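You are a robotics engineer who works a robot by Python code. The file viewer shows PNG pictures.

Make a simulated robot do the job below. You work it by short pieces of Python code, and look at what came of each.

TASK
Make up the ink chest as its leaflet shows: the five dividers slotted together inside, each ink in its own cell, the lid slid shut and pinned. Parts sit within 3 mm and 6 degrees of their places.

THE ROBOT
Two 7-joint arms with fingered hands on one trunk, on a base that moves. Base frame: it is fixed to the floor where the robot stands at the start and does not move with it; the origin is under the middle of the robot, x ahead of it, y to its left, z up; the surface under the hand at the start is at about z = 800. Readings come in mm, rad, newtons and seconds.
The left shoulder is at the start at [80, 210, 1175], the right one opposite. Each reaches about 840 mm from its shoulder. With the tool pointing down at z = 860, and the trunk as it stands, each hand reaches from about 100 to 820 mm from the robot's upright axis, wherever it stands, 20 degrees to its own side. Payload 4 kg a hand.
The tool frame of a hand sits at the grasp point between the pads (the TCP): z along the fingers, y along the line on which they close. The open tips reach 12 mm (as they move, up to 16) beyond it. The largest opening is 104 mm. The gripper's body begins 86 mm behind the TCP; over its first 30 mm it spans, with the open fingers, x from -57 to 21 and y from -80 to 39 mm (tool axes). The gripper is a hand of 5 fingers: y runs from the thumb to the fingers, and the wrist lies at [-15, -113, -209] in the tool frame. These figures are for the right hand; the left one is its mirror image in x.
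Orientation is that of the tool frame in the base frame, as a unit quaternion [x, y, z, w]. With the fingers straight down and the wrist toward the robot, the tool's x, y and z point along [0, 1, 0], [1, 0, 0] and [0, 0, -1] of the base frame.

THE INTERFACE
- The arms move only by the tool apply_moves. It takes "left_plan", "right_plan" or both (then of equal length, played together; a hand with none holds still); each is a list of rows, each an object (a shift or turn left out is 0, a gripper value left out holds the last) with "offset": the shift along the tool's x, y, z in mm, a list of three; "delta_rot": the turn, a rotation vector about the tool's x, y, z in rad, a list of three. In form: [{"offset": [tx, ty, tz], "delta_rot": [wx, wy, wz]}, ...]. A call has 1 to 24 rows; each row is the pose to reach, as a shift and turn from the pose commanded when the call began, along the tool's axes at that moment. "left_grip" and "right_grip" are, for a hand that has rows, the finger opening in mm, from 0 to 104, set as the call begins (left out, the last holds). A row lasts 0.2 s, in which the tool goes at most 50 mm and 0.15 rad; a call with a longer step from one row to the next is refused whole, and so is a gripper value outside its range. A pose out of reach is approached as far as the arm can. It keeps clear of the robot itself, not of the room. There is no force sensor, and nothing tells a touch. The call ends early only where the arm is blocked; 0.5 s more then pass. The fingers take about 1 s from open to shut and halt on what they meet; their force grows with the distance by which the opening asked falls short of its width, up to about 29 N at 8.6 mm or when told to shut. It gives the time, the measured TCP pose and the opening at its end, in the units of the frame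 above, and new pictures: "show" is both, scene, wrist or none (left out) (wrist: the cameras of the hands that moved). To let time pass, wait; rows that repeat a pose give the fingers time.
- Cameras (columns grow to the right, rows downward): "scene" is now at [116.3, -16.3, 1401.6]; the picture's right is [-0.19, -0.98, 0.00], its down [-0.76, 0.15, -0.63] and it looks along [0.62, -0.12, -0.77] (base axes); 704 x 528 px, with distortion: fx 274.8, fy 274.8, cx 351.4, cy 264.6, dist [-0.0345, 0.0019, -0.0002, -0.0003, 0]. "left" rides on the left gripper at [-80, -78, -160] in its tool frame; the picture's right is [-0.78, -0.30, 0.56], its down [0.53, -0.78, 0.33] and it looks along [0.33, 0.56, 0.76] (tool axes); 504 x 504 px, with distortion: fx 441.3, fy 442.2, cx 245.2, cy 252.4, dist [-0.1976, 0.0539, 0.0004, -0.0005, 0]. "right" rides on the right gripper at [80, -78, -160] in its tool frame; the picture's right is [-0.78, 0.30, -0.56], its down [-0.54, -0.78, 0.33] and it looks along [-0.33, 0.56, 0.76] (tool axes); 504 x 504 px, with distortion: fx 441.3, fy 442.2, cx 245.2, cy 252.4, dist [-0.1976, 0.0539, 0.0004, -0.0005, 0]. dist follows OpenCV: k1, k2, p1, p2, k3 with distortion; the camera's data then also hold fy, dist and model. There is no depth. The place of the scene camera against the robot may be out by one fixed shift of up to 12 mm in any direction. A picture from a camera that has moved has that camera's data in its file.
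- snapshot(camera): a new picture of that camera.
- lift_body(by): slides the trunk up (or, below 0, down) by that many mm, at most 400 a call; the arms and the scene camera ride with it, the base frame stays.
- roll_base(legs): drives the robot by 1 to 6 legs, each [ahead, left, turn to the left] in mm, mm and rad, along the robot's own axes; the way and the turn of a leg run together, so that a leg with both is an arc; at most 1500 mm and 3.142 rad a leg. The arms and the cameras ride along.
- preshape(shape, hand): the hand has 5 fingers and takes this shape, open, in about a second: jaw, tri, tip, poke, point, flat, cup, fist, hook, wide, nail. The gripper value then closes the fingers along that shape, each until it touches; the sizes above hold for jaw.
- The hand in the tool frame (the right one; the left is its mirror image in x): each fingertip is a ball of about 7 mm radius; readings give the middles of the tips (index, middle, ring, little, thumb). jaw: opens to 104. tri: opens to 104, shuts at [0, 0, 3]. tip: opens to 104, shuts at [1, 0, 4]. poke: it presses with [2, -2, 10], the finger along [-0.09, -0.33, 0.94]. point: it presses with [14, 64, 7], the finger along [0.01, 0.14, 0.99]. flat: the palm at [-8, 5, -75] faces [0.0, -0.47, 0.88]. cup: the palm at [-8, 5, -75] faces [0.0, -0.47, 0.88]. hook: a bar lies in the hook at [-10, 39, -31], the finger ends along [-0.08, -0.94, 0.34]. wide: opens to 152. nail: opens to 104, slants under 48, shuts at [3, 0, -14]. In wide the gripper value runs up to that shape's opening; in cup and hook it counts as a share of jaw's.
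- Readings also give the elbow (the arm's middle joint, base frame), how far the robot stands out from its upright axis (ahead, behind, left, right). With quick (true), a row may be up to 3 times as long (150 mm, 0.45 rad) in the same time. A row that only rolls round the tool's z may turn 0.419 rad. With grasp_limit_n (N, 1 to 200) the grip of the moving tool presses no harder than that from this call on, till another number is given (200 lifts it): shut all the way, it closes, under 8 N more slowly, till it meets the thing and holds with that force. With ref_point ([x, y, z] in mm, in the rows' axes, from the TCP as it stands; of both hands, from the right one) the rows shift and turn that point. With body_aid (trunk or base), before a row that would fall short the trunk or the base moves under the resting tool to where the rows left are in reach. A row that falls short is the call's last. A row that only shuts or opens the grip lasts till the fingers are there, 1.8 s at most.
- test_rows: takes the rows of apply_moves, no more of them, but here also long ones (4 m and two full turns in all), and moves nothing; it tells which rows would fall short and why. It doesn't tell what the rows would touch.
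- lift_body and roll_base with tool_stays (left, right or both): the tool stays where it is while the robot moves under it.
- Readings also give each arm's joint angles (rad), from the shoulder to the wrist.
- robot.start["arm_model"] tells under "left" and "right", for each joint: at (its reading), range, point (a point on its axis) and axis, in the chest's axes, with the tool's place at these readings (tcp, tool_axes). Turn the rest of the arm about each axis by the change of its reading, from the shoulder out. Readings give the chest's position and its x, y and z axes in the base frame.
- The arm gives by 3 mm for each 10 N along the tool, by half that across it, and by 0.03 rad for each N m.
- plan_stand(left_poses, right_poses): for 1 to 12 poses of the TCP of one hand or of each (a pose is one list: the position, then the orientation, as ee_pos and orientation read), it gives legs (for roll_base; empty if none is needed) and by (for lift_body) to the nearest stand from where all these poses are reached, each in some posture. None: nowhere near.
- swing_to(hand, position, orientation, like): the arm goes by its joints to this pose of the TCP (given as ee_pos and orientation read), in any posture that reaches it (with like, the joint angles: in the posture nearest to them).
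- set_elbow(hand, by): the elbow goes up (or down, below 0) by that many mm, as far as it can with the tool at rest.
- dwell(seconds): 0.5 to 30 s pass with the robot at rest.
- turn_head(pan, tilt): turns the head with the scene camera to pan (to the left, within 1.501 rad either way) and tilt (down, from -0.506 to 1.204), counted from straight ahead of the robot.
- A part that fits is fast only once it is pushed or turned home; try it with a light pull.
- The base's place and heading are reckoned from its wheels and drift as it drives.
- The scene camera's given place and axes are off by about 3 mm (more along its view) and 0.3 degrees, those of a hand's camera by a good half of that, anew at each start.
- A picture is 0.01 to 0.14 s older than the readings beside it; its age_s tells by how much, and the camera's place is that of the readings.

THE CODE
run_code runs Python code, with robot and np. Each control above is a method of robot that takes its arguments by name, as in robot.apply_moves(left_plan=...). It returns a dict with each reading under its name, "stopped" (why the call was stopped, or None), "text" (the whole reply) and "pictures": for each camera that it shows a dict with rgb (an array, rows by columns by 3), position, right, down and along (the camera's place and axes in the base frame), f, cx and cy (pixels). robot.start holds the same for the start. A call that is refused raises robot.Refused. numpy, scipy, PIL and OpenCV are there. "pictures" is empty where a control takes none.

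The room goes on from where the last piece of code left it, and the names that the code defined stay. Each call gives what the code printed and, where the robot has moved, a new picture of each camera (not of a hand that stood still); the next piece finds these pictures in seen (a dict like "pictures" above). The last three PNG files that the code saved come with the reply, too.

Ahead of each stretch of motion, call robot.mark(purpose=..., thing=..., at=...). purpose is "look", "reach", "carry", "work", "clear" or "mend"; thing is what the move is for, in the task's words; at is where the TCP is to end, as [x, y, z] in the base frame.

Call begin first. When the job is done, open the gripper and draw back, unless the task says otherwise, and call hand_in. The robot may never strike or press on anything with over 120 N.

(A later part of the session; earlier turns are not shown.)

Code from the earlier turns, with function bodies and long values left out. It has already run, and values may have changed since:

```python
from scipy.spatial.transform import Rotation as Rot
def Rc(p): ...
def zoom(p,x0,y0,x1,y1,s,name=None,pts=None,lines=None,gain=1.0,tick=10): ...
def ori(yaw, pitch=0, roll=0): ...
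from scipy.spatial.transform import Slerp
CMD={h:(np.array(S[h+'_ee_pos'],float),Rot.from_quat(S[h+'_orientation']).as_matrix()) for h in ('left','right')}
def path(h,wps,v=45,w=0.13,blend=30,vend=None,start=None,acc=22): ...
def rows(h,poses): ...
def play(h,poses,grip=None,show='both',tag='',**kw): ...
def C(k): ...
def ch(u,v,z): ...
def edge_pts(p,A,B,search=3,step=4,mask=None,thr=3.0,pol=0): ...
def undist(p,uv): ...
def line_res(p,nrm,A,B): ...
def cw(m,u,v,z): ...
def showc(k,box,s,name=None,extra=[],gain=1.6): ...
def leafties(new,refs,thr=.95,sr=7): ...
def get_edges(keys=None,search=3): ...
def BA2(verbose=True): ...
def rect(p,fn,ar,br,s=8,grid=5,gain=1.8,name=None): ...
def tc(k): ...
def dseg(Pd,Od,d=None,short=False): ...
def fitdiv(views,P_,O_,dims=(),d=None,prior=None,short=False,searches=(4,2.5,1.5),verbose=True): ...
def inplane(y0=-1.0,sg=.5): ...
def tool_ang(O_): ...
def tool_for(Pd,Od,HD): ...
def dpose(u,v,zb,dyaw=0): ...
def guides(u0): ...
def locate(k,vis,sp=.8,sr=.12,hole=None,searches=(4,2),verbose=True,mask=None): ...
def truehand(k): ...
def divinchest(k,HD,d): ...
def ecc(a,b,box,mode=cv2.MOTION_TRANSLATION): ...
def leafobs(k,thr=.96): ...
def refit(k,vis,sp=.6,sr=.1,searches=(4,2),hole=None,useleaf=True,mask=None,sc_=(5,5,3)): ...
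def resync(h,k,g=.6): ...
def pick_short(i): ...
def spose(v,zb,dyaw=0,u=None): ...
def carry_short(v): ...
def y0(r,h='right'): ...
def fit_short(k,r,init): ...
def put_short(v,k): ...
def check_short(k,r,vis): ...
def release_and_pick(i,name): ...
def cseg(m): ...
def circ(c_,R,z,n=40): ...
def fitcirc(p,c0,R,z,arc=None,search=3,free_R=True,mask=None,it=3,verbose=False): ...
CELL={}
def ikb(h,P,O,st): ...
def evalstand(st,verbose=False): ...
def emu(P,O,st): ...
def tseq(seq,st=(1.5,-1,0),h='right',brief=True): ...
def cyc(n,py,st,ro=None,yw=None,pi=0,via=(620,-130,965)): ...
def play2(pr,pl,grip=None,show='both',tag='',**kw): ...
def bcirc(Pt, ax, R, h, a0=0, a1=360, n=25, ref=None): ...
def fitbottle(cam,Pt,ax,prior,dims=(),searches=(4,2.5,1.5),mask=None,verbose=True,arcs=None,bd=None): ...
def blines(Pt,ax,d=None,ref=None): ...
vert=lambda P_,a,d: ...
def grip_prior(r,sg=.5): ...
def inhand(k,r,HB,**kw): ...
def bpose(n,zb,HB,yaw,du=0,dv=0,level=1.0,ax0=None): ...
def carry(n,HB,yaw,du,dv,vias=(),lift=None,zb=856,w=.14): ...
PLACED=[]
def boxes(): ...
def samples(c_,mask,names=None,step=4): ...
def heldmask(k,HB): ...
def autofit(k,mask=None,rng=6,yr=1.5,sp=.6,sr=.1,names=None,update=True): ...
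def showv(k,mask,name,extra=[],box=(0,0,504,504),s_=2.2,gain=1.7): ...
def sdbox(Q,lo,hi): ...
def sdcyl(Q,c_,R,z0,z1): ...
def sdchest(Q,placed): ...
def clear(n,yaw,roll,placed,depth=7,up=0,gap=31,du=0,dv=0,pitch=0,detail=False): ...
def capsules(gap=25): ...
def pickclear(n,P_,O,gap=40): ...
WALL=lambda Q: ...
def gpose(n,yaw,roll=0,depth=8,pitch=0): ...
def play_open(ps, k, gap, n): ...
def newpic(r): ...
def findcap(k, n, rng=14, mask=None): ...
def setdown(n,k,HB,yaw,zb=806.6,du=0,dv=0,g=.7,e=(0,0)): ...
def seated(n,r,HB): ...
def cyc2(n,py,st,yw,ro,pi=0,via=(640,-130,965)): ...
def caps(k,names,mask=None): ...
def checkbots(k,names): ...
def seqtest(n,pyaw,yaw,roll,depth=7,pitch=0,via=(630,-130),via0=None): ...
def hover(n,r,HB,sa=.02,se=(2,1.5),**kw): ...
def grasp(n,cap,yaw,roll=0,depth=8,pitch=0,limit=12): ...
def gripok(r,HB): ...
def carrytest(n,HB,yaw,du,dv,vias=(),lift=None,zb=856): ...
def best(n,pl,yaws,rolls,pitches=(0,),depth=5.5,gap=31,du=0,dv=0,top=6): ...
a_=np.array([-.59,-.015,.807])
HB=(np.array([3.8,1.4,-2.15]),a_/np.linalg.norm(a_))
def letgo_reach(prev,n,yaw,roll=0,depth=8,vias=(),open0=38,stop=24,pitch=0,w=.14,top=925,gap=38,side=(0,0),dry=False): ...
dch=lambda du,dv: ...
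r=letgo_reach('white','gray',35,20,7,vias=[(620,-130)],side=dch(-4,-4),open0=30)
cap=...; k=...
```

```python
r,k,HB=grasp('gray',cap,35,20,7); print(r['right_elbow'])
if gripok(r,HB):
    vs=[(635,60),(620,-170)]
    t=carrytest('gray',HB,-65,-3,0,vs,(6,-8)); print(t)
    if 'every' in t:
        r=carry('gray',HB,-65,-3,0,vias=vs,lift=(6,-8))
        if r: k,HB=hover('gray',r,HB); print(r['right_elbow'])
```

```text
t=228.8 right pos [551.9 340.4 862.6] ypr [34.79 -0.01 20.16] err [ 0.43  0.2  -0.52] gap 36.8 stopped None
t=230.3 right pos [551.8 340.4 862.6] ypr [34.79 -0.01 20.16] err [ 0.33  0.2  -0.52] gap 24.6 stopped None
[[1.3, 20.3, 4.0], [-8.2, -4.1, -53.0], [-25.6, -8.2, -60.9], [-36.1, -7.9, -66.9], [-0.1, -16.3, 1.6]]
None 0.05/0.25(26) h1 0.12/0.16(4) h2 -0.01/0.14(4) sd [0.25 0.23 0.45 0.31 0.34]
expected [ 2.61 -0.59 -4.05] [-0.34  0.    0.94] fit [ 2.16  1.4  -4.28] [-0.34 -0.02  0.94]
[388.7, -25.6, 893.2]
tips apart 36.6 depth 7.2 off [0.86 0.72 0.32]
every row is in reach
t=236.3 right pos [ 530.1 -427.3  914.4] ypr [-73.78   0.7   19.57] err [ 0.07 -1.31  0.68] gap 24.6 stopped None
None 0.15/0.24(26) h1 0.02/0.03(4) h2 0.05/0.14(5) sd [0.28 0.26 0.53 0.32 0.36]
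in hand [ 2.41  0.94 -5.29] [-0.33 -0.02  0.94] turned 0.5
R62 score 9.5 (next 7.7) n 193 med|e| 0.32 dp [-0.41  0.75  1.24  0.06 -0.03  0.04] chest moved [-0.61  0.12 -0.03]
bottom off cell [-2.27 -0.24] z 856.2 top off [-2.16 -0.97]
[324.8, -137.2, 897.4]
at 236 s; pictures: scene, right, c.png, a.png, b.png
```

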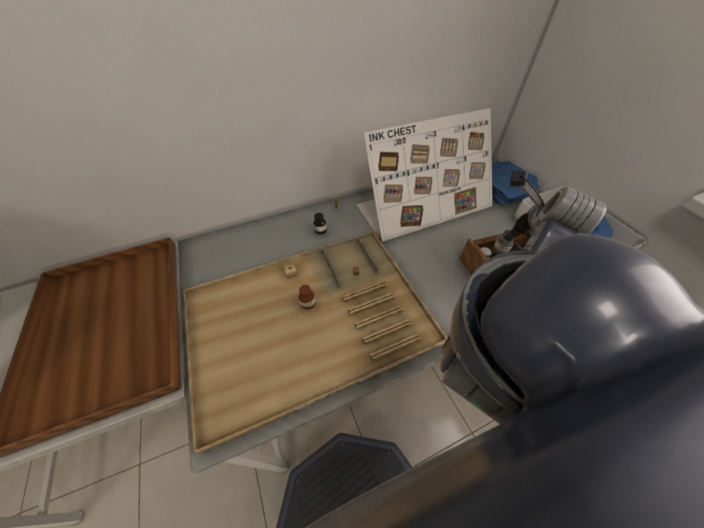

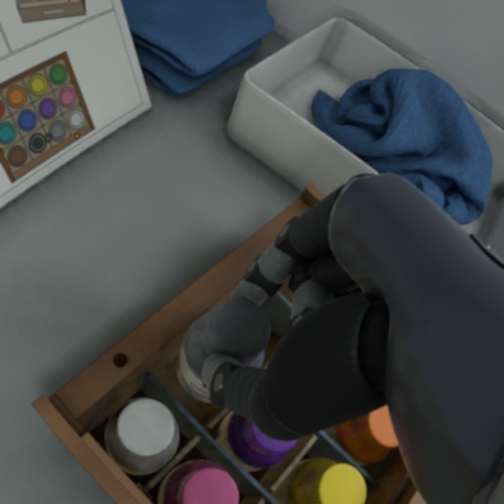

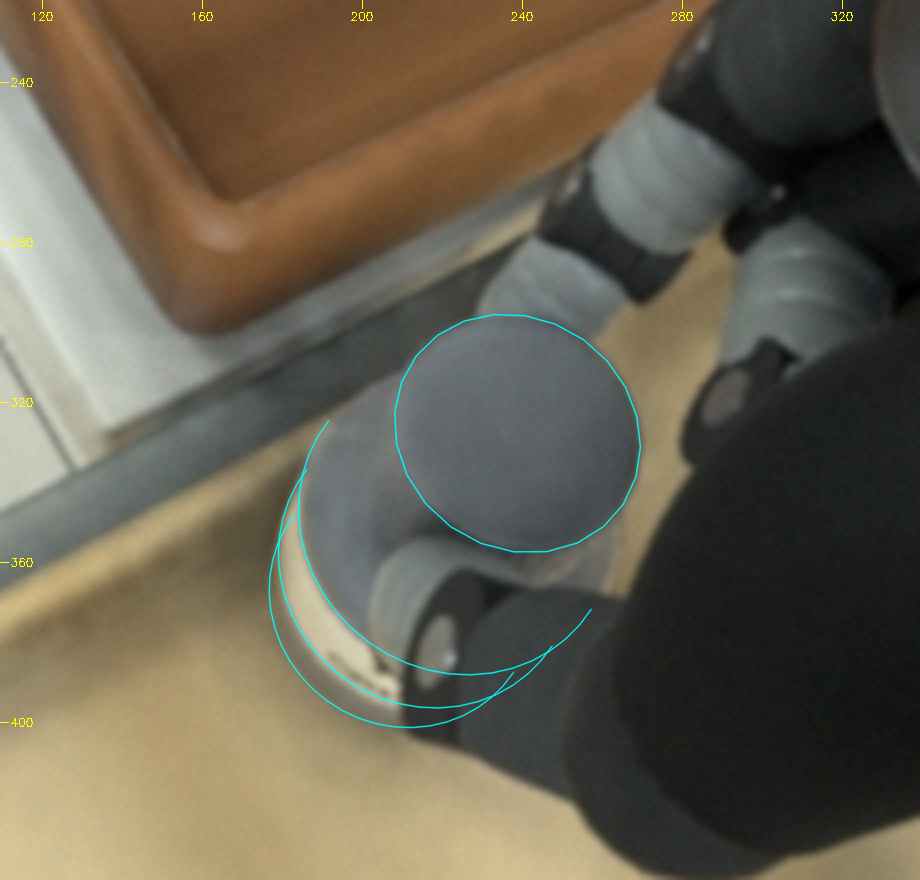

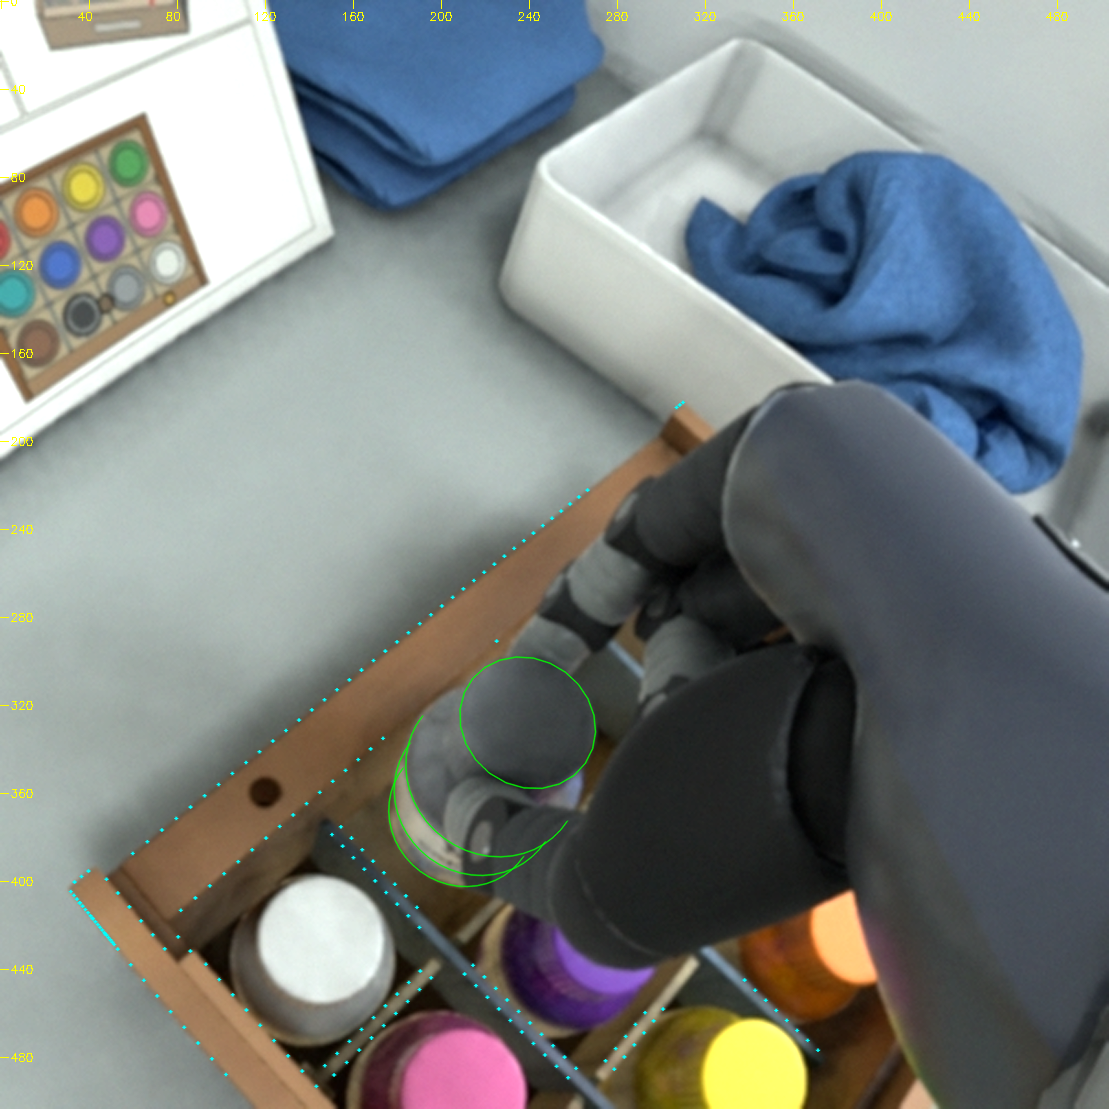

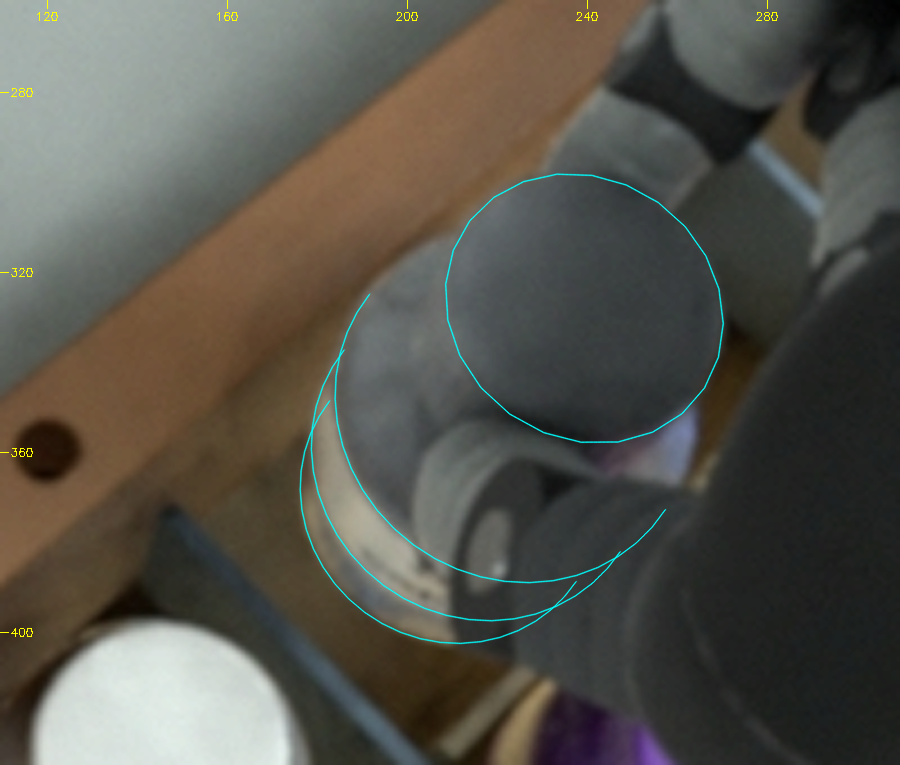

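```python
HB=(np.array([2.3,1.15,-4.8]),HB[1])
r=setdown('gray',k,HB,-65)
k=seated('gray',r,HB); caps(k,['white','pink'],heldmask(k,HB))
for py in (0,-15,-30):
    print(py,end=' '); letgo_reach('gray','black',py,16,7,vias=[],side=dch(-3,0),dry=True,top=935)
    print(seqtest('black',py,-65,16,via=(660,-250)))
```

```text
t=237.9 right pos [ 532.9 -425.9  864.2] ypr [-73.77   1.31  19.71] err [0.41 0.73 0.42] gap 24.6 stopped None
R63 score 9.8 (next 7.6) n 214 med|e| 0.45 dp [-0.3   0.59  0.93  0.29 -0.07  0.14] chest moved [1.08 0.35 0.04]
cap top off cell [ 0.13 -0.38] z 868.4 in hand [ 2.09  1.31 -4.63]
{'white': [-2.0, -0.2, np.float64(0.08)], 'pink': [0.4, 1.1, np.float64(0.15)]}
0 clearance at pick 74.0 17 rows every row is in reach
(74.0, 'every row is in reach')
-15 clearance at pick 76.8 17 rows every row is in reach
(76.8, 'every row is in reach')
-30 clearance at pick 82.1 17 rows every row is in reach
(82.1, 'every row is in reach')
at 238 s; pictures: scene, right, a.png
```

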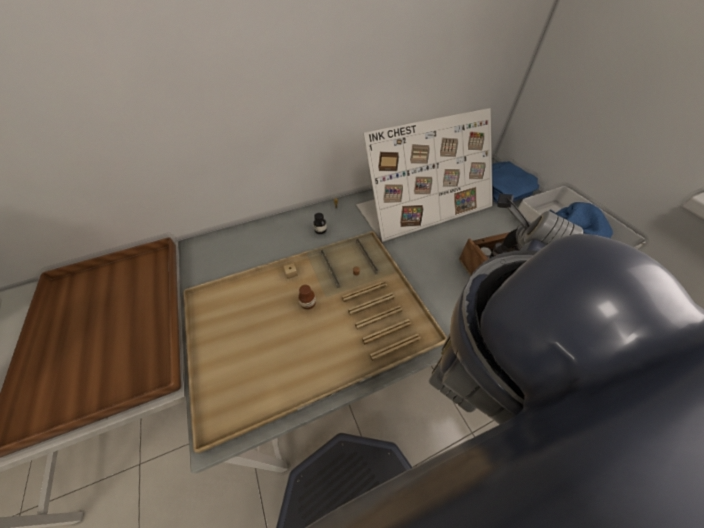

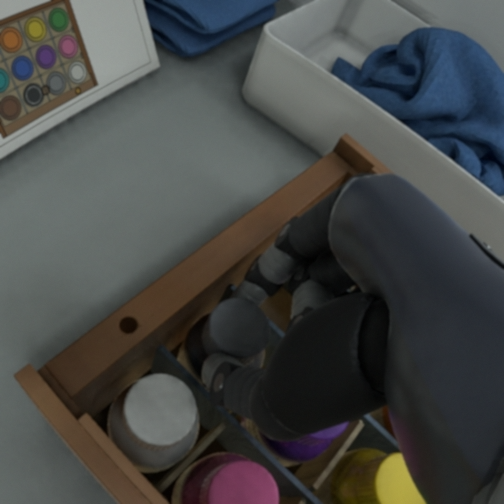

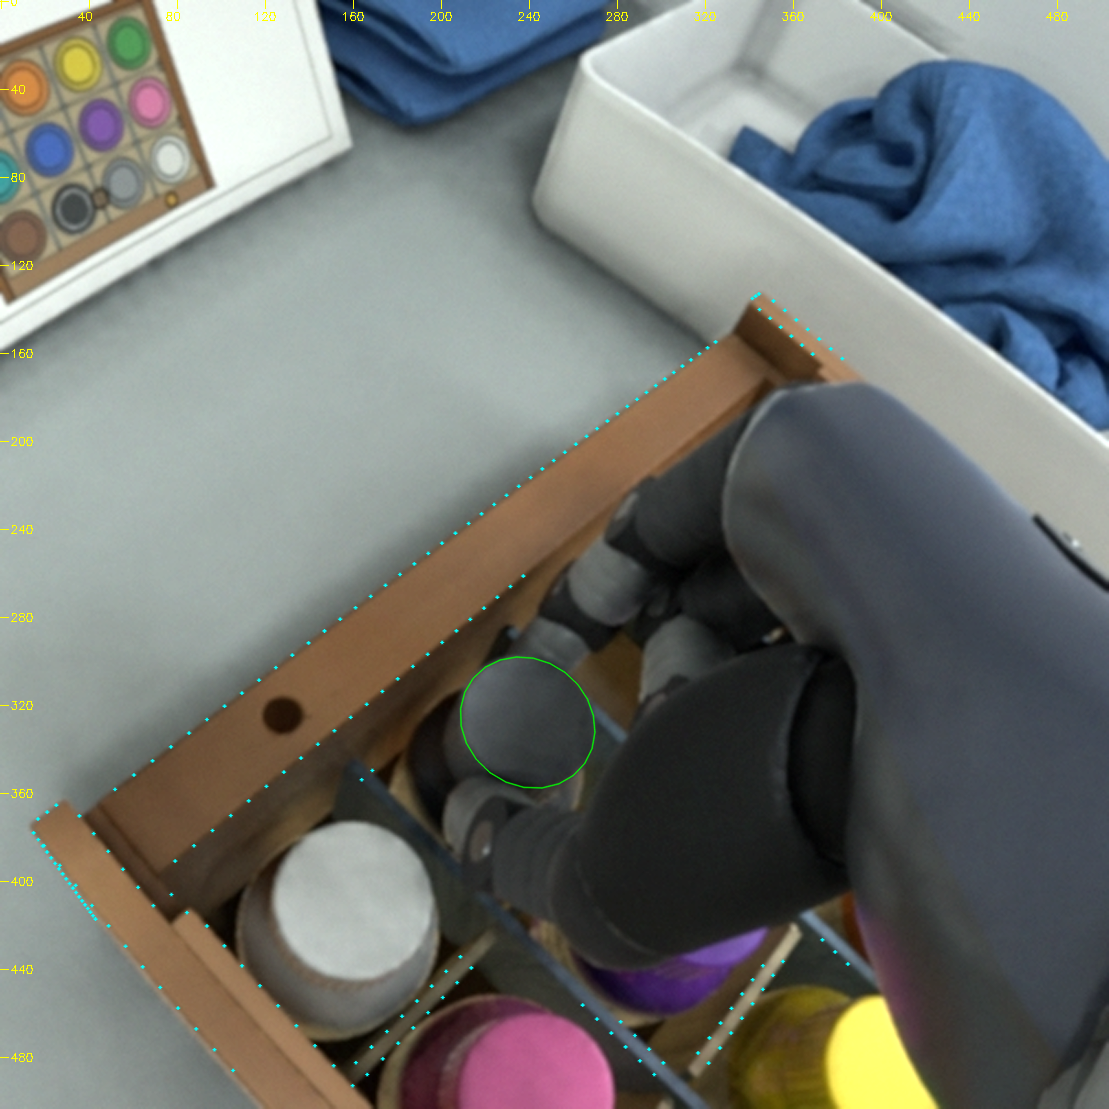

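```python
LA=np.array([732,-189,805.]); LB=np.array([718,-600,805.]); le=(LB-LA)/np.linalg.norm(LB-LA); lb=np.cross([0,0,1],le); lup=np.array([0,0,np.cos(np.radians(30))])+lb*.5
print(lup)
def sdleaf(Q):
    a=np.clip((Q-LA)@le,-5,425); b=np.clip((Q-LA)@lup,0,305); return np.linalg.norm(Q-(LA+a[:,None]*le+b[:,None]*lup),axis=1)
cs=C('S63'); zoom(cs,340,90,520,260,5,'a.png',lines=[(np.array([LA,LB,LB+lup*297,LA+lup*297,LA]),(0,255,0))])
def leafclear(ps,gap=38,extra=None):
    c_=capsules(gap)
    if extra is not None: c_=np.vstack([c_,extra])
    return min(float((sdleaf(p+c_[:,:3]@O.T)-c_[:,3]).min()) for p,O in [x[:2] for x in ps])
print(capsules(38)[-16:].round(0))
for vs in ([],[(690,-110)],[(720,-70)]):
    G,O=gpose('black',-20,16,7); p0,O0=CMD['right']; s_=Slerp([0,1],Rot.from_matrix([O0,O]))
    W_=[(p0*[1,1,0]+[0,0,925],O0)]+[(np.r_[v_,930],s_(.7).as_matrix()) for v_ in vs]+[(G*[1,1,0]+[0,0,920],O),(G,O)]
    print(vs,leafclear(path('right',W_,blend=[18]+[70]*len(vs)+[18])))
```

```text
[ 0.5  -0.02  0.87]
[[  80.  -78. -160.   17.]
 [  81.  -80. -163.   19.]
 [  83.  -83. -166.   21.]
 [  84.  -85. -169.   23.]
 [  86.  -88. -173.   24.]
 [  87.  -90. -176.   26.]
 [  89.  -93. -179.   28.]
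 [  90.  -95. -182.   30.]
 [ -15.  -70. -152.   42.]
 [ -15.  -76. -160.   43.]
 [ -15.  -82. -168.   45.]
 [ -15.  -88. -176.   46.]
 [ -15.  -95. -185.   48.]
 [ -15. -101. -193.   49.]
 [ -15. -107. -201.   51.]
 [ -15. -113. -209.   52.]]
[] 13.665754012255075
[(690, -110)] 52.88091074267229
[(720, -70)] 61.416254370897164
at 238 s; pictures: a.png
```

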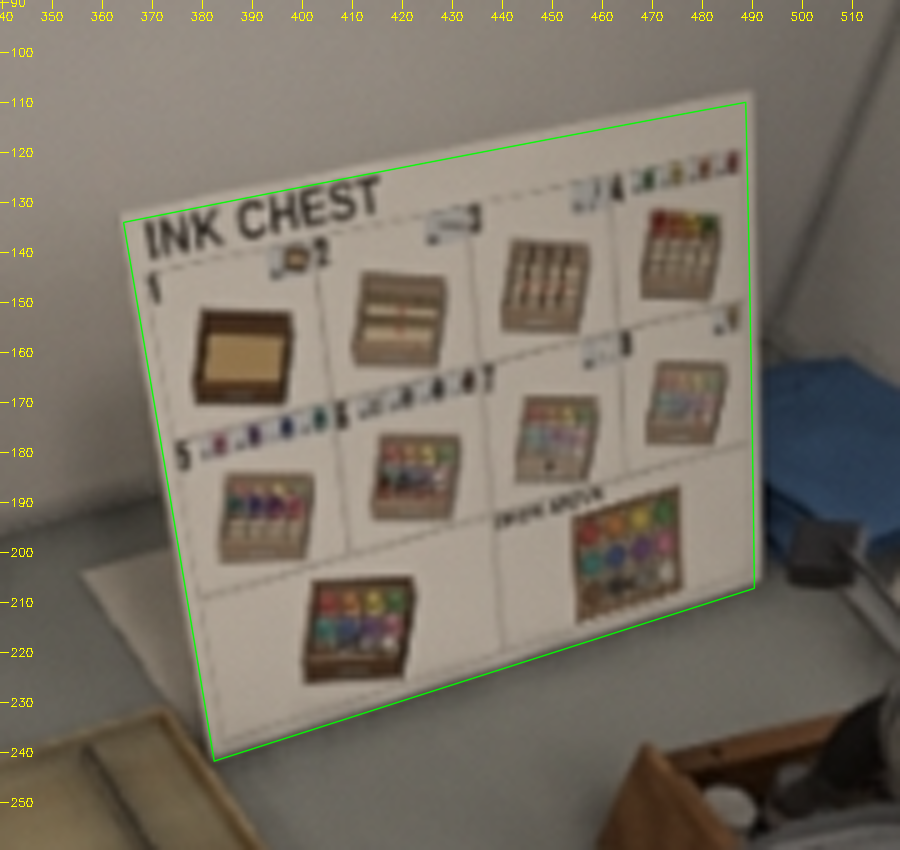

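```python
r=letgo_reach('gray','black',-20,16,7,vias=[(700,-95)],side=dch(-3,0),open0=32)
if r:
    k=newpic(r); cap=findcap(k,'black'); print(r['right_elbow'])
```

```text
clearance at pick 78.3 17 rows every row is in reach
t=239.0 right pos [ 532.  -425.2  864.9] ypr [-73.77   1.31  19.71] err [-0.49  1.43  1.12] gap 30.4 stopped None
t=240.1 right pos [ 534.2 -415.5  924. ] ypr [-73.2    1.37  19.46] err [3.27 2.12 0.36] gap 34.0 stopped None
t=243.5 right pos [862.3 -42.1 883.6] ypr [-19.98  -0.08  15.92] err [1.39 1.45 1.42] gap 38.9 stopped None
black cap at [861.92 -41.77] moved [0.92 0.93] score 2.85 res 0.08
[458.7, -100.8, 950.9]
at 244 s; pictures: scene, right, b.png
```

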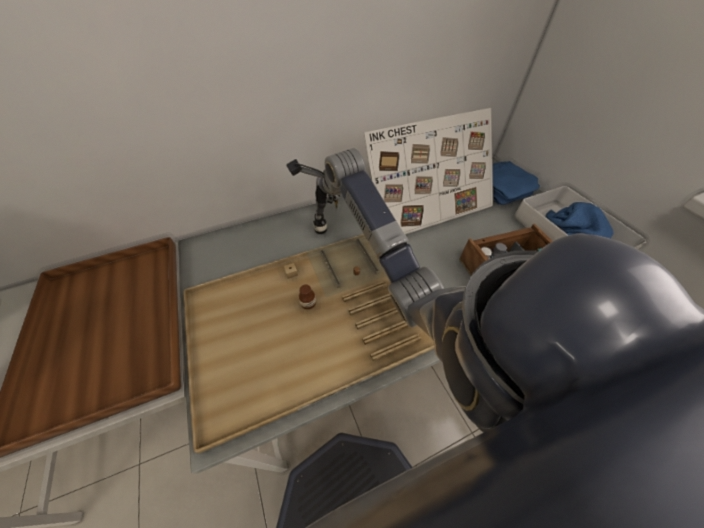

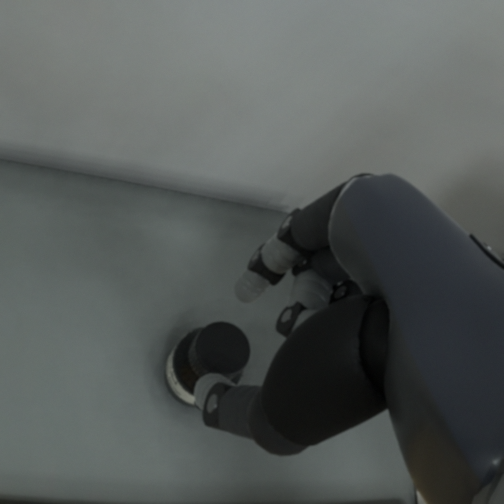

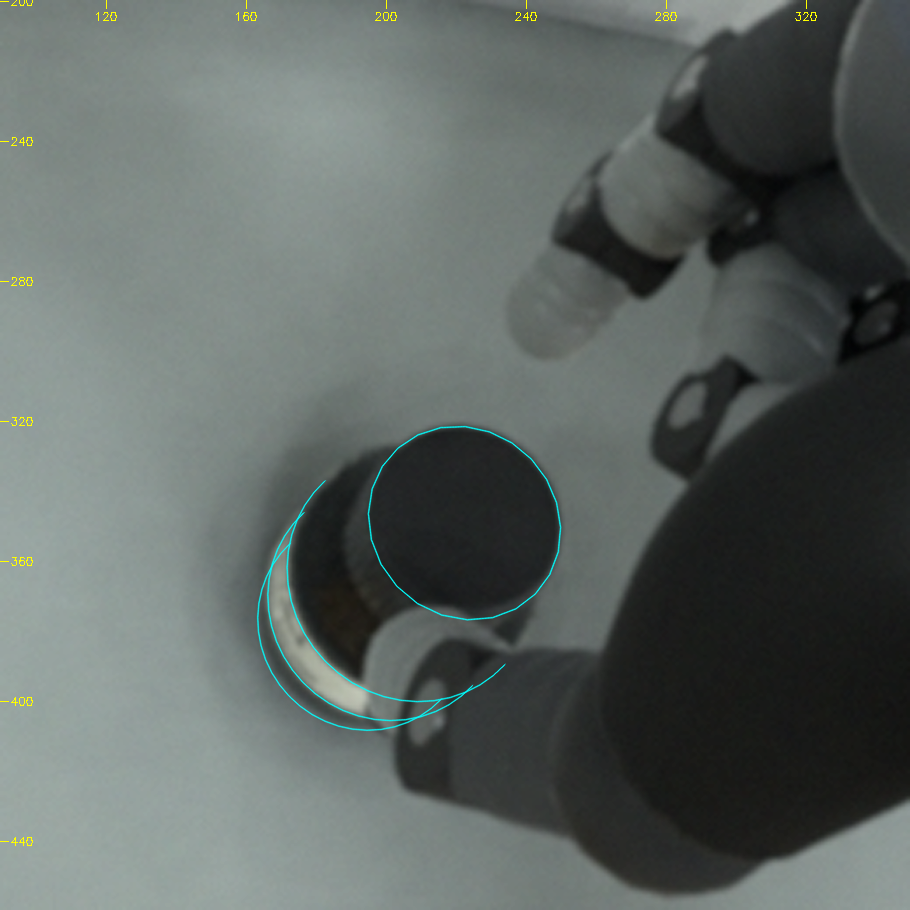

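```python
r,k,HB=grasp('black',cap,-20,16,7); print(r['right_elbow'])
if gripok(r,HB):
    vs=[(680,-105)]
    t=carrytest('black',HB,-65,-3,0,vs,(-12,0)); print(t)
    if 'every' in t:
        r=carry('black',HB,-65,-3,0,vias=vs,lift=(-12,0))
        if r: k,HB=hover('black',r,HB); print(r['right_elbow'])
```

```text
t=244.3 right pos [861.3 -42.6 856.9] ypr [-19.98  -0.08  15.92] err [-0.52  0.02 -1.28] gap 38.9 stopped None
t=245.8 right pos [861.4 -42.8 856.8] ypr [-19.98  -0.08  15.92] err [-0.42 -0.18 -1.38] gap 24.5 stopped None
[[0.9, 17.8, 4.3], [-8.9, -3.9, -51.8], [-25.5, -7.4, -59.7], [-35.7, -7.3, -65.3], [-0.3, -19.2, 3.1]]
None -0.17/0.24(25) h1 -0.19/0.09(6) h2 0.07/0.07(7) sd [0.24 0.23 0.46 0.24 0.28]
expected [ 2.6   0.13 -4.98] [-0.27  0.    0.96] fit [ 3.81 -0.74 -3.43] [-0.27  0.    0.96]
[452.0, -98.3, 938.7]
tips apart 37.0 depth 7.8 off [-1.4   0.01 -0.39]
every row is in reach
t=250.2 right pos [ 522.9 -475.6  910.6] ypr [-73.83  -0.32  15.72] err [ 1.26 -0.1  -3.56] gap 24.5 stopped None
None 0.02/0.20(28) h1 0.03/0.06(6) h2 -0.10/0.31(7) sd [0.26 0.25 0.53 0.27 0.33]
in hand [ 4.6  -0.24 -3.2 ] [-0.27 -0.01  0.96] turned 1.0
R66 score 10.0 (next 9.2) n 181 med|e| 0.63 dp [-0.12  0.17  0.31  0.01  0.01 -0.  ] chest moved [-0.    1.52 -0.19]
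bottom off cell [-1.21 -0.44] z 852.1 top off [-0.47 -1.43]
[329.2, -174.6, 916.8]
at 250 s; pictures: scene, right, c.png, a.png, b.png
```

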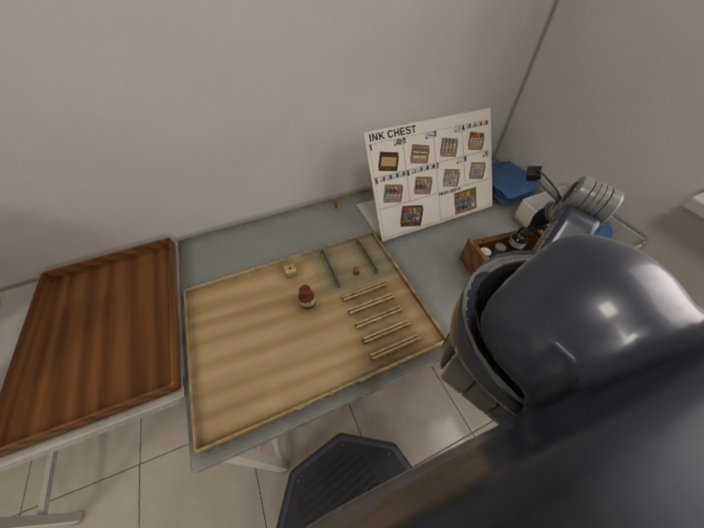

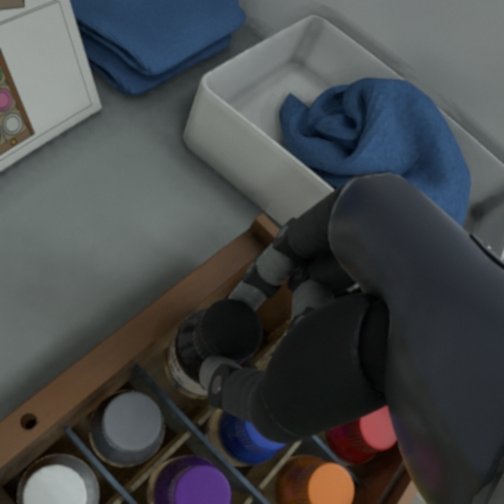

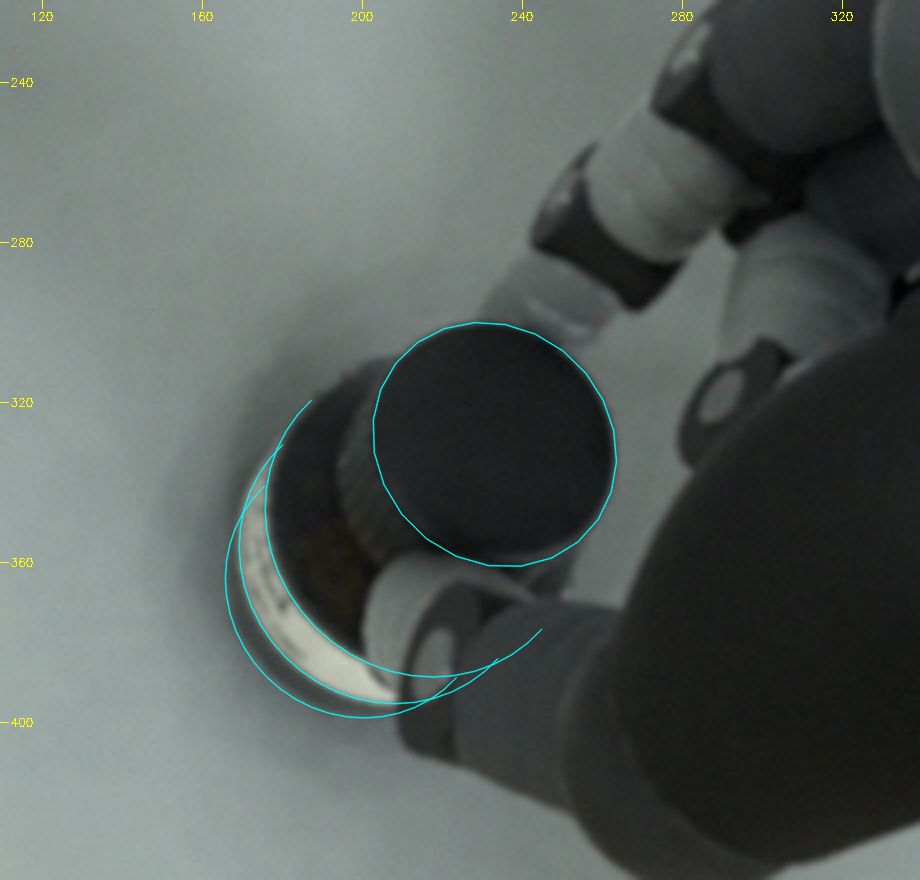

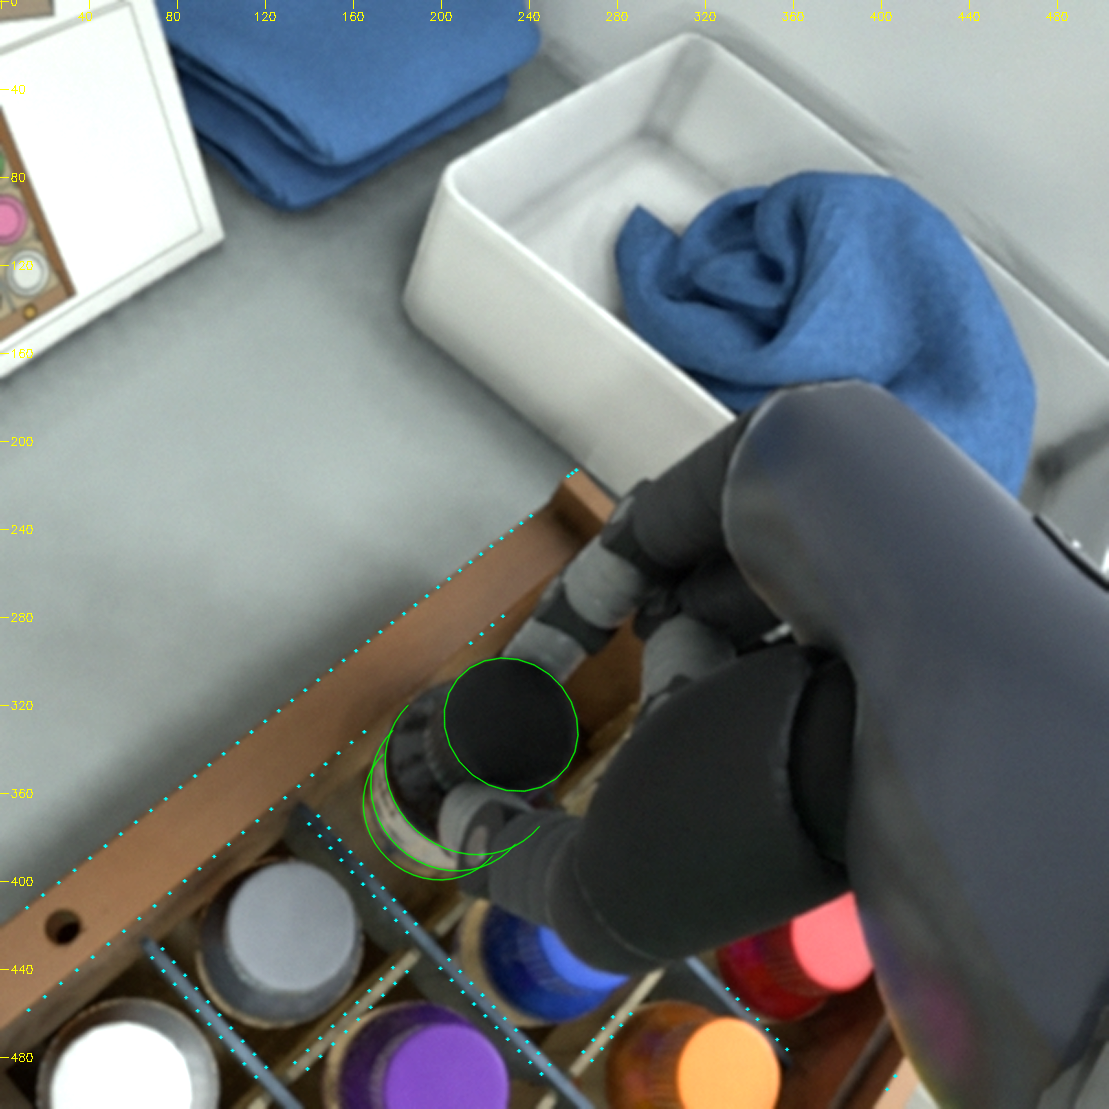

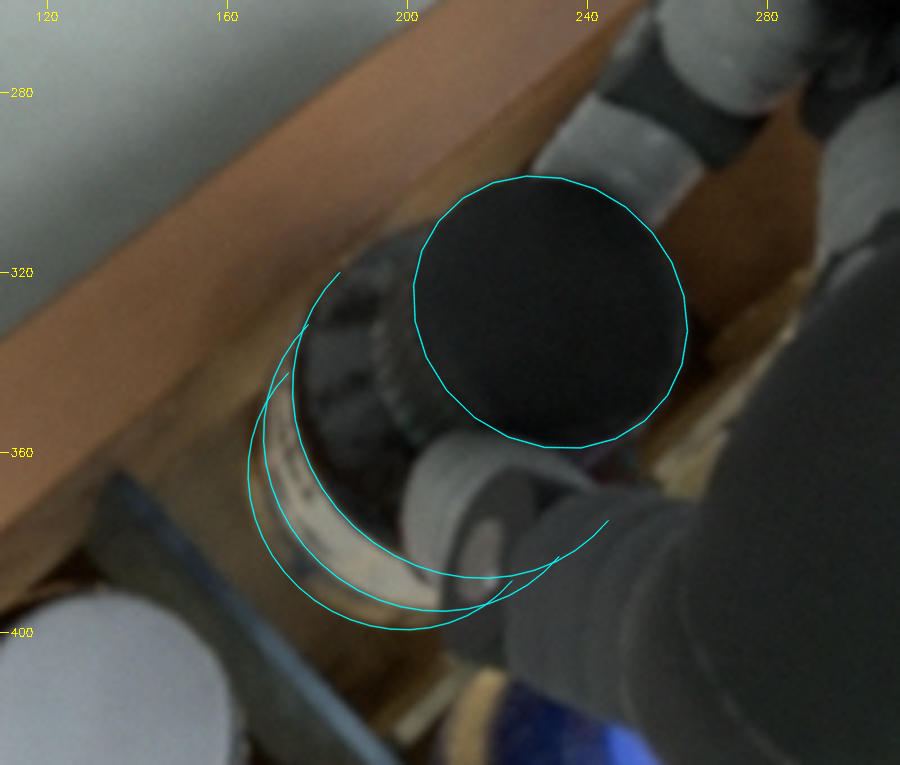

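```python
caps(k,['gray','purple','orange','white'],heldmask(k,HB))
HB=(np.array([4.3,-.2,-3.6]),HB[1])
r=setdown('black',k,HB,-65,e=(-.2,0.4),dv=.4)
k=seated('black',r,HB); caps(k,['gray','white','purple'],heldmask(k,HB))
```

```text
{'gray': [0.4, 0.0, np.float64(0.13)], 'purple': [0.1, -0.4, np.float64(0.17)], 'orange': [0.2, -0.0, np.float64(0.11)], 'white': [-1.9, -0.1, np.float64(0.03)]}
t=251.7 right pos [ 521.7 -474.8  865.1] ypr [-73.85   0.79  16.15] err [-2.34 -0.94  0.64] gap 24.5 stopped None
R67 score 10.8 (next 9.4) n 195 med|e| 0.63 dp [-0.04  0.05  0.08  0.17  0.    0.07] chest moved [-1.51 -1.94  0.34]
cap top off cell [-0.11  0.41] z 869.2 in hand [ 4.52  0.23 -2.86]
{'gray': [0.5, -0.0, np.float64(0.13)], 'white': [-1.5, 0.0, np.float64(0.05)], 'purple': [0.2, 0.0, np.float64(0.2)]}
at 252 s; pictures: scene, right, a.png
```

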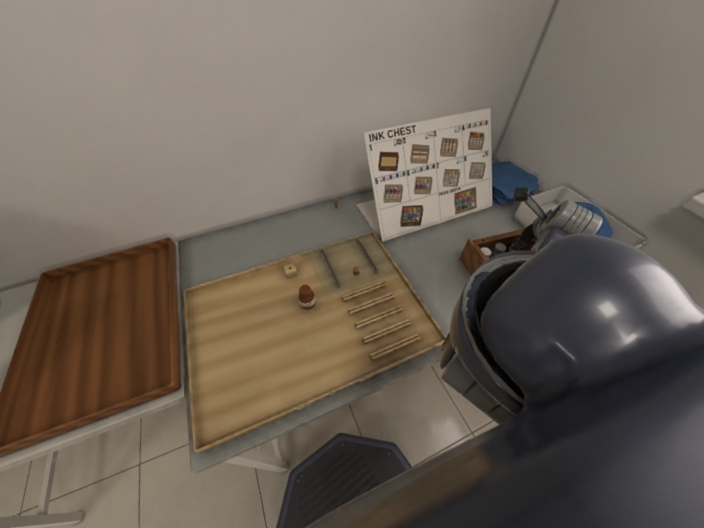

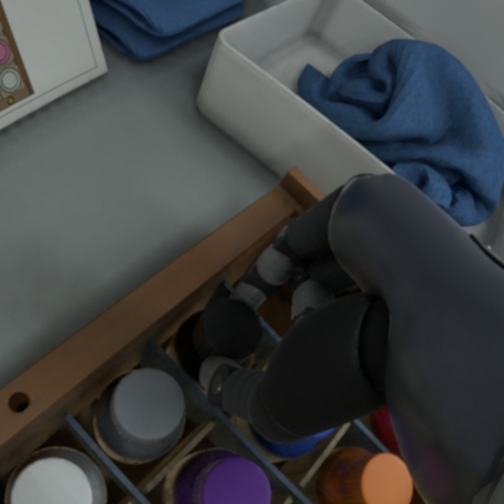

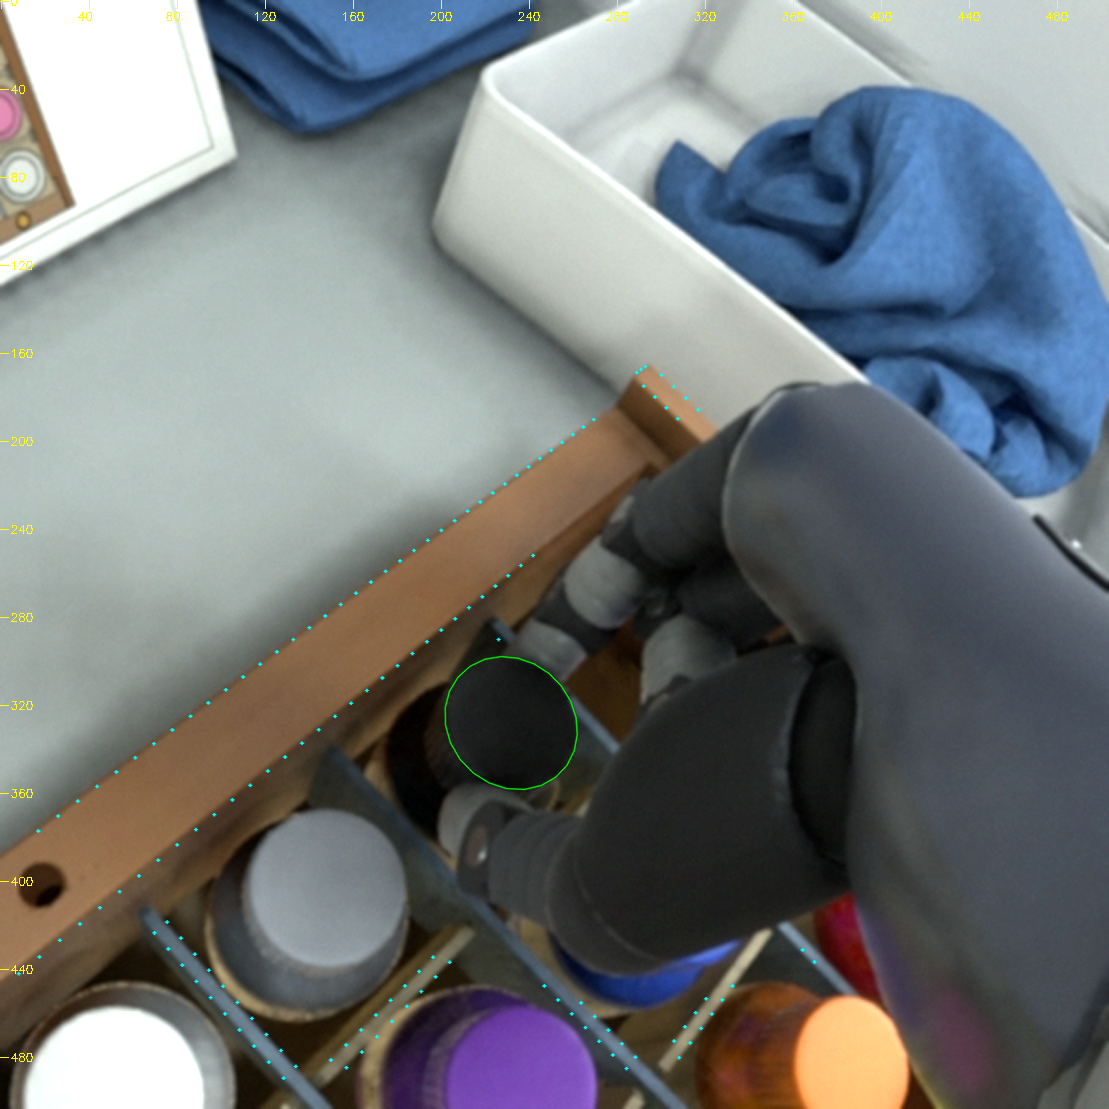

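```python
for py in (65,50,35):
    for vs in ([],[(610,-200)]):
        print(py,vs,end=' '); letgo_reach('black','brown',py,-38,6,vias=vs,side=dch(-3,0),dry=True)
    print(seqtest('brown',py,45,-38,5.5,via=(600,-200)))
print(clear('brown',45,-38,PLACED+['black'],depth=5.5,gap=26,du=-1,dv=1,detail=True))
c_=capsules(26); O=ori(45,0,-38); P_=np.array([*CELL['brown'],869.3-5.5])-O@[0,0,3]; d=sdchest(P_+c_[:,:3]@O.T,PLACED+['black'])-c_[:,3]; print([round(d[i:i+24].min(),1) for i in range(0,len(d),24)])
```

```text
65 [] clearance at pick 239.1 23 rows every row is in reach
65 [(610, -200)] clearance at pick 239.1 23 rows every row is in reach
(239.1, 'every row is in reach')
50 [] clearance at pick 235.0 21 rows every row is in reach
50 [(610, -200)] clearance at pick 235.0 21 rows every row is in reach
(235.0, 'every row is in reach')
35 [] clearance at pick 228.6 20 rows every row is in reach
35 [(610, -200)] clearance at pick 228.6 20 rows every row is in reach
(228.7, 'every row is in reach')
(np.float64(0.28419540437255364), 'index')
[np.float64(-0.4), np.float64(-0.7), np.float64(18.7), np.float64(32.2), np.float64(46.1), np.float64(51.1), np.float64(53.9)]
at 252 s; pictures: scene
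```

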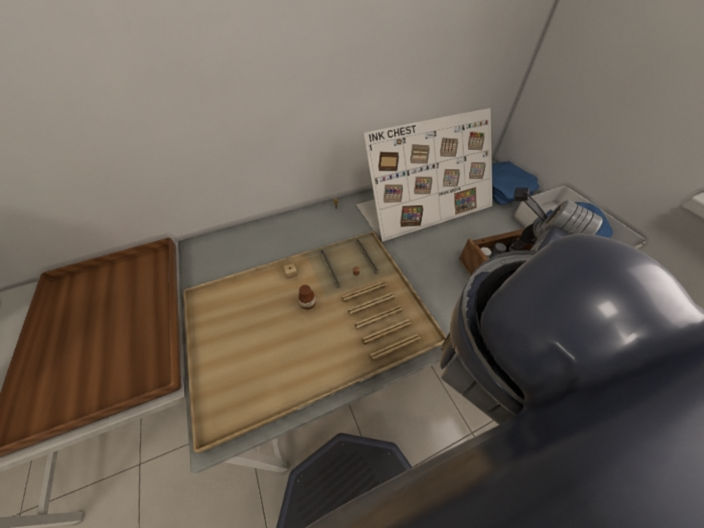

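```python
r=letgo_reach('black','brown',48,-38,6,vias=[],side=dch(-3,0),open0=32)
if r:
    k=newpic(r); cap=findcap(k,'brown'); print(r['right_elbow'])
```

```text
clearance at pick 234.1 21 rows every row is in reach
t=253.0 right pos [ 521.8 -474.3  865.3] ypr [-73.85   0.79  16.15] err [-2.24 -0.44  0.84] gap 32.2 stopped None
t=254.0 right pos [ 516.3 -465.3  924.2] ypr [-73.14   1.47  15.35] err [-3.45  0.03  1.37] gap 32.4 stopped None
t=258.1 right pos [622.1  83.6 887.6] ypr [ 48.07   0.03 -38.26] err [-2.73  1.15 -0.06] gap 37.7 stopped None
brown cap at [625.94  81.14] moved [-0.12  0.08] score 2.85 res 0.25
[255.2, -30.9, 869.5]
at 258 s; pictures: scene, right, b.png
```

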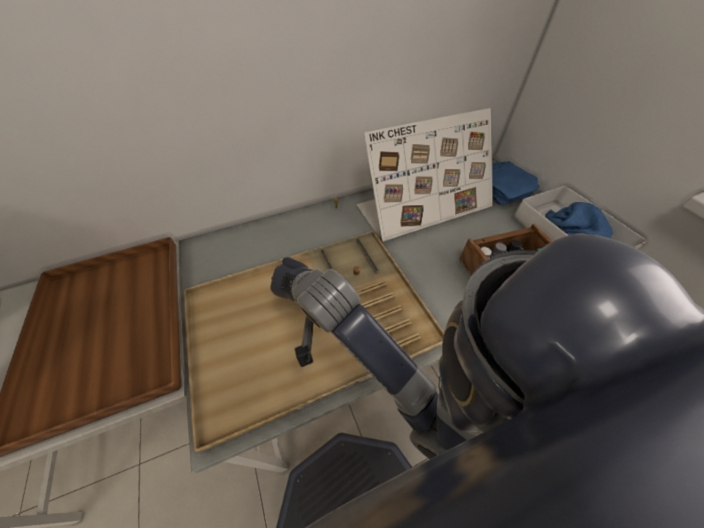

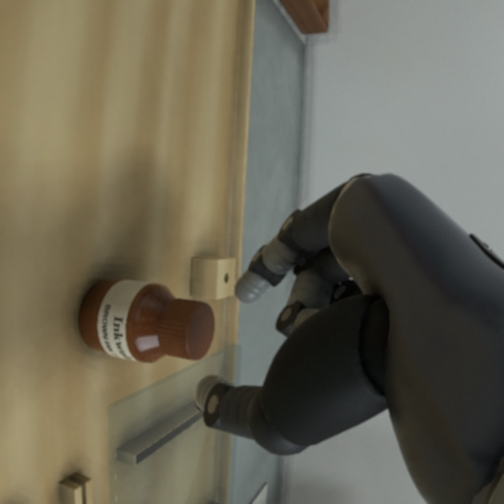

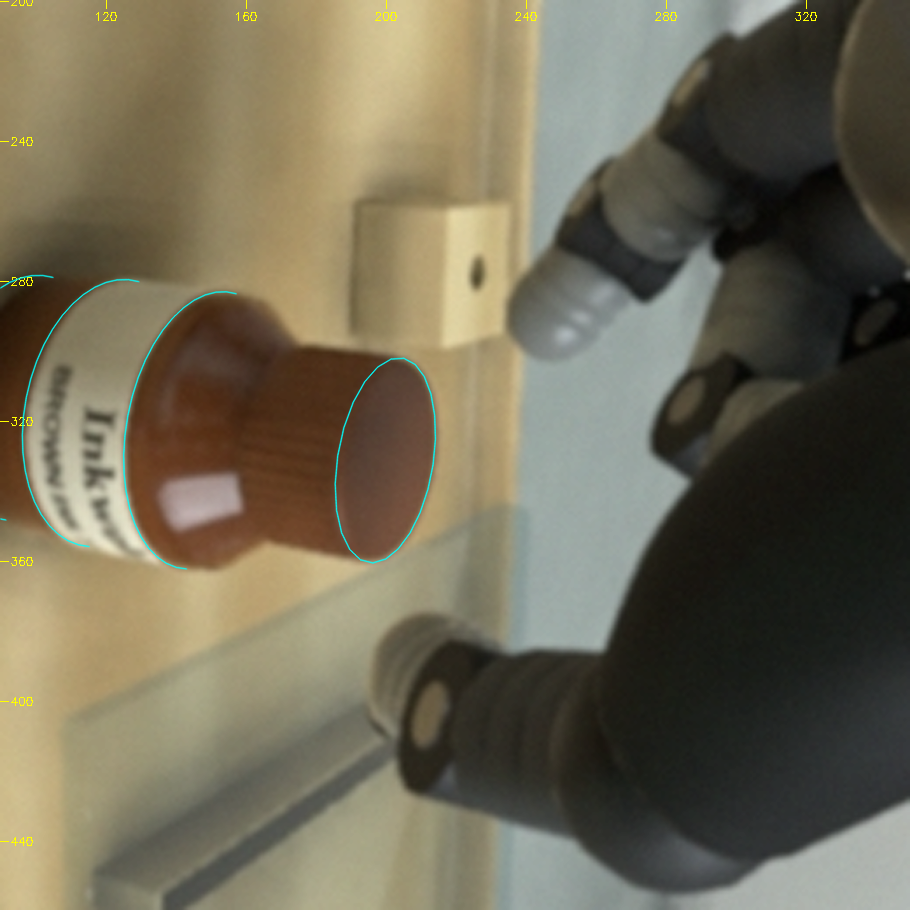

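```python
kb0=k
r,k,HB=grasp('brown',cap,48,-38,6); print(r['right_elbow']); kb1=k
if gripok(r,HB):
    t=carrytest('brown',HB,45,-3,3,[],(0,-8)); print(t)
    if 'every' in t:
        r=carry('brown',HB,45,-3,3,vias=[],lift=(0,-8),zb=858)
        if r: k,HB0=hover('brown',r,HB); print(r['right_elbow'])
```

```text
t=259.0 right pos [624.8  82.8 865.9] ypr [ 47.86   0.06 -38.13] err [0.1  0.27 2.24] gap 37.7 stopped None
t=260.8 right pos [624.8  82.1 864. ] ypr [ 47.86   0.06 -38.13] err [ 0.1  -0.43  0.34] gap 20.7 stopped None
[[1.6, 17.2, 4.1], [-7.7, -3.4, -55.0], [-23.9, -7.1, -63.2], [-36.1, -7.2, -69.0], [0.0, -18.4, 3.1]]
None -0.12/0.44(16) h1 0.17/0.16(10) h2 -0.11/0.14(10) sd [0.1  0.17 0.21 0.29 0.33]
expected [-3.21  0.06 -1.67] [ 0.62 -0.    0.79] fit [-4.72 -0.88 -0.47] [ 0.62 -0.    0.78]
[228.8, -18.9, 875.6]
tips apart 35.6 depth 6.6 off [ 1.41  0.3  -1.12]
every row is in reach
t=265.9 right pos [ 513.4 -517.2  916.7] ypr [ 36.29   0.04 -38.31] err [-1.16 -1.64 -0.51] gap 20.5 stopped None
None -0.17/0.48(21) h1 0.23/0.13(10) h2 -0.12/0.12(10) sd [0.11 0.15 0.23 0.26 0.29]
in hand [-4.44 -1.92 -0.32] [0.63 0.03 0.78] turned 2.0
R70 score 12.3 (next 11.0) n 277 med|e| 0.44 dp [ 0.39  0.03 -0.17 -0.03  0.09 -0.05] chest moved [ 0.73 -0.24 -0.26]
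bottom off cell [-4.22  2.63] z 858.0 top off [-5.06  0.81]
[294.3, -228.7, 948.8]
at 266 s; pictures: scene, right, c.png, a.png, b.png
```

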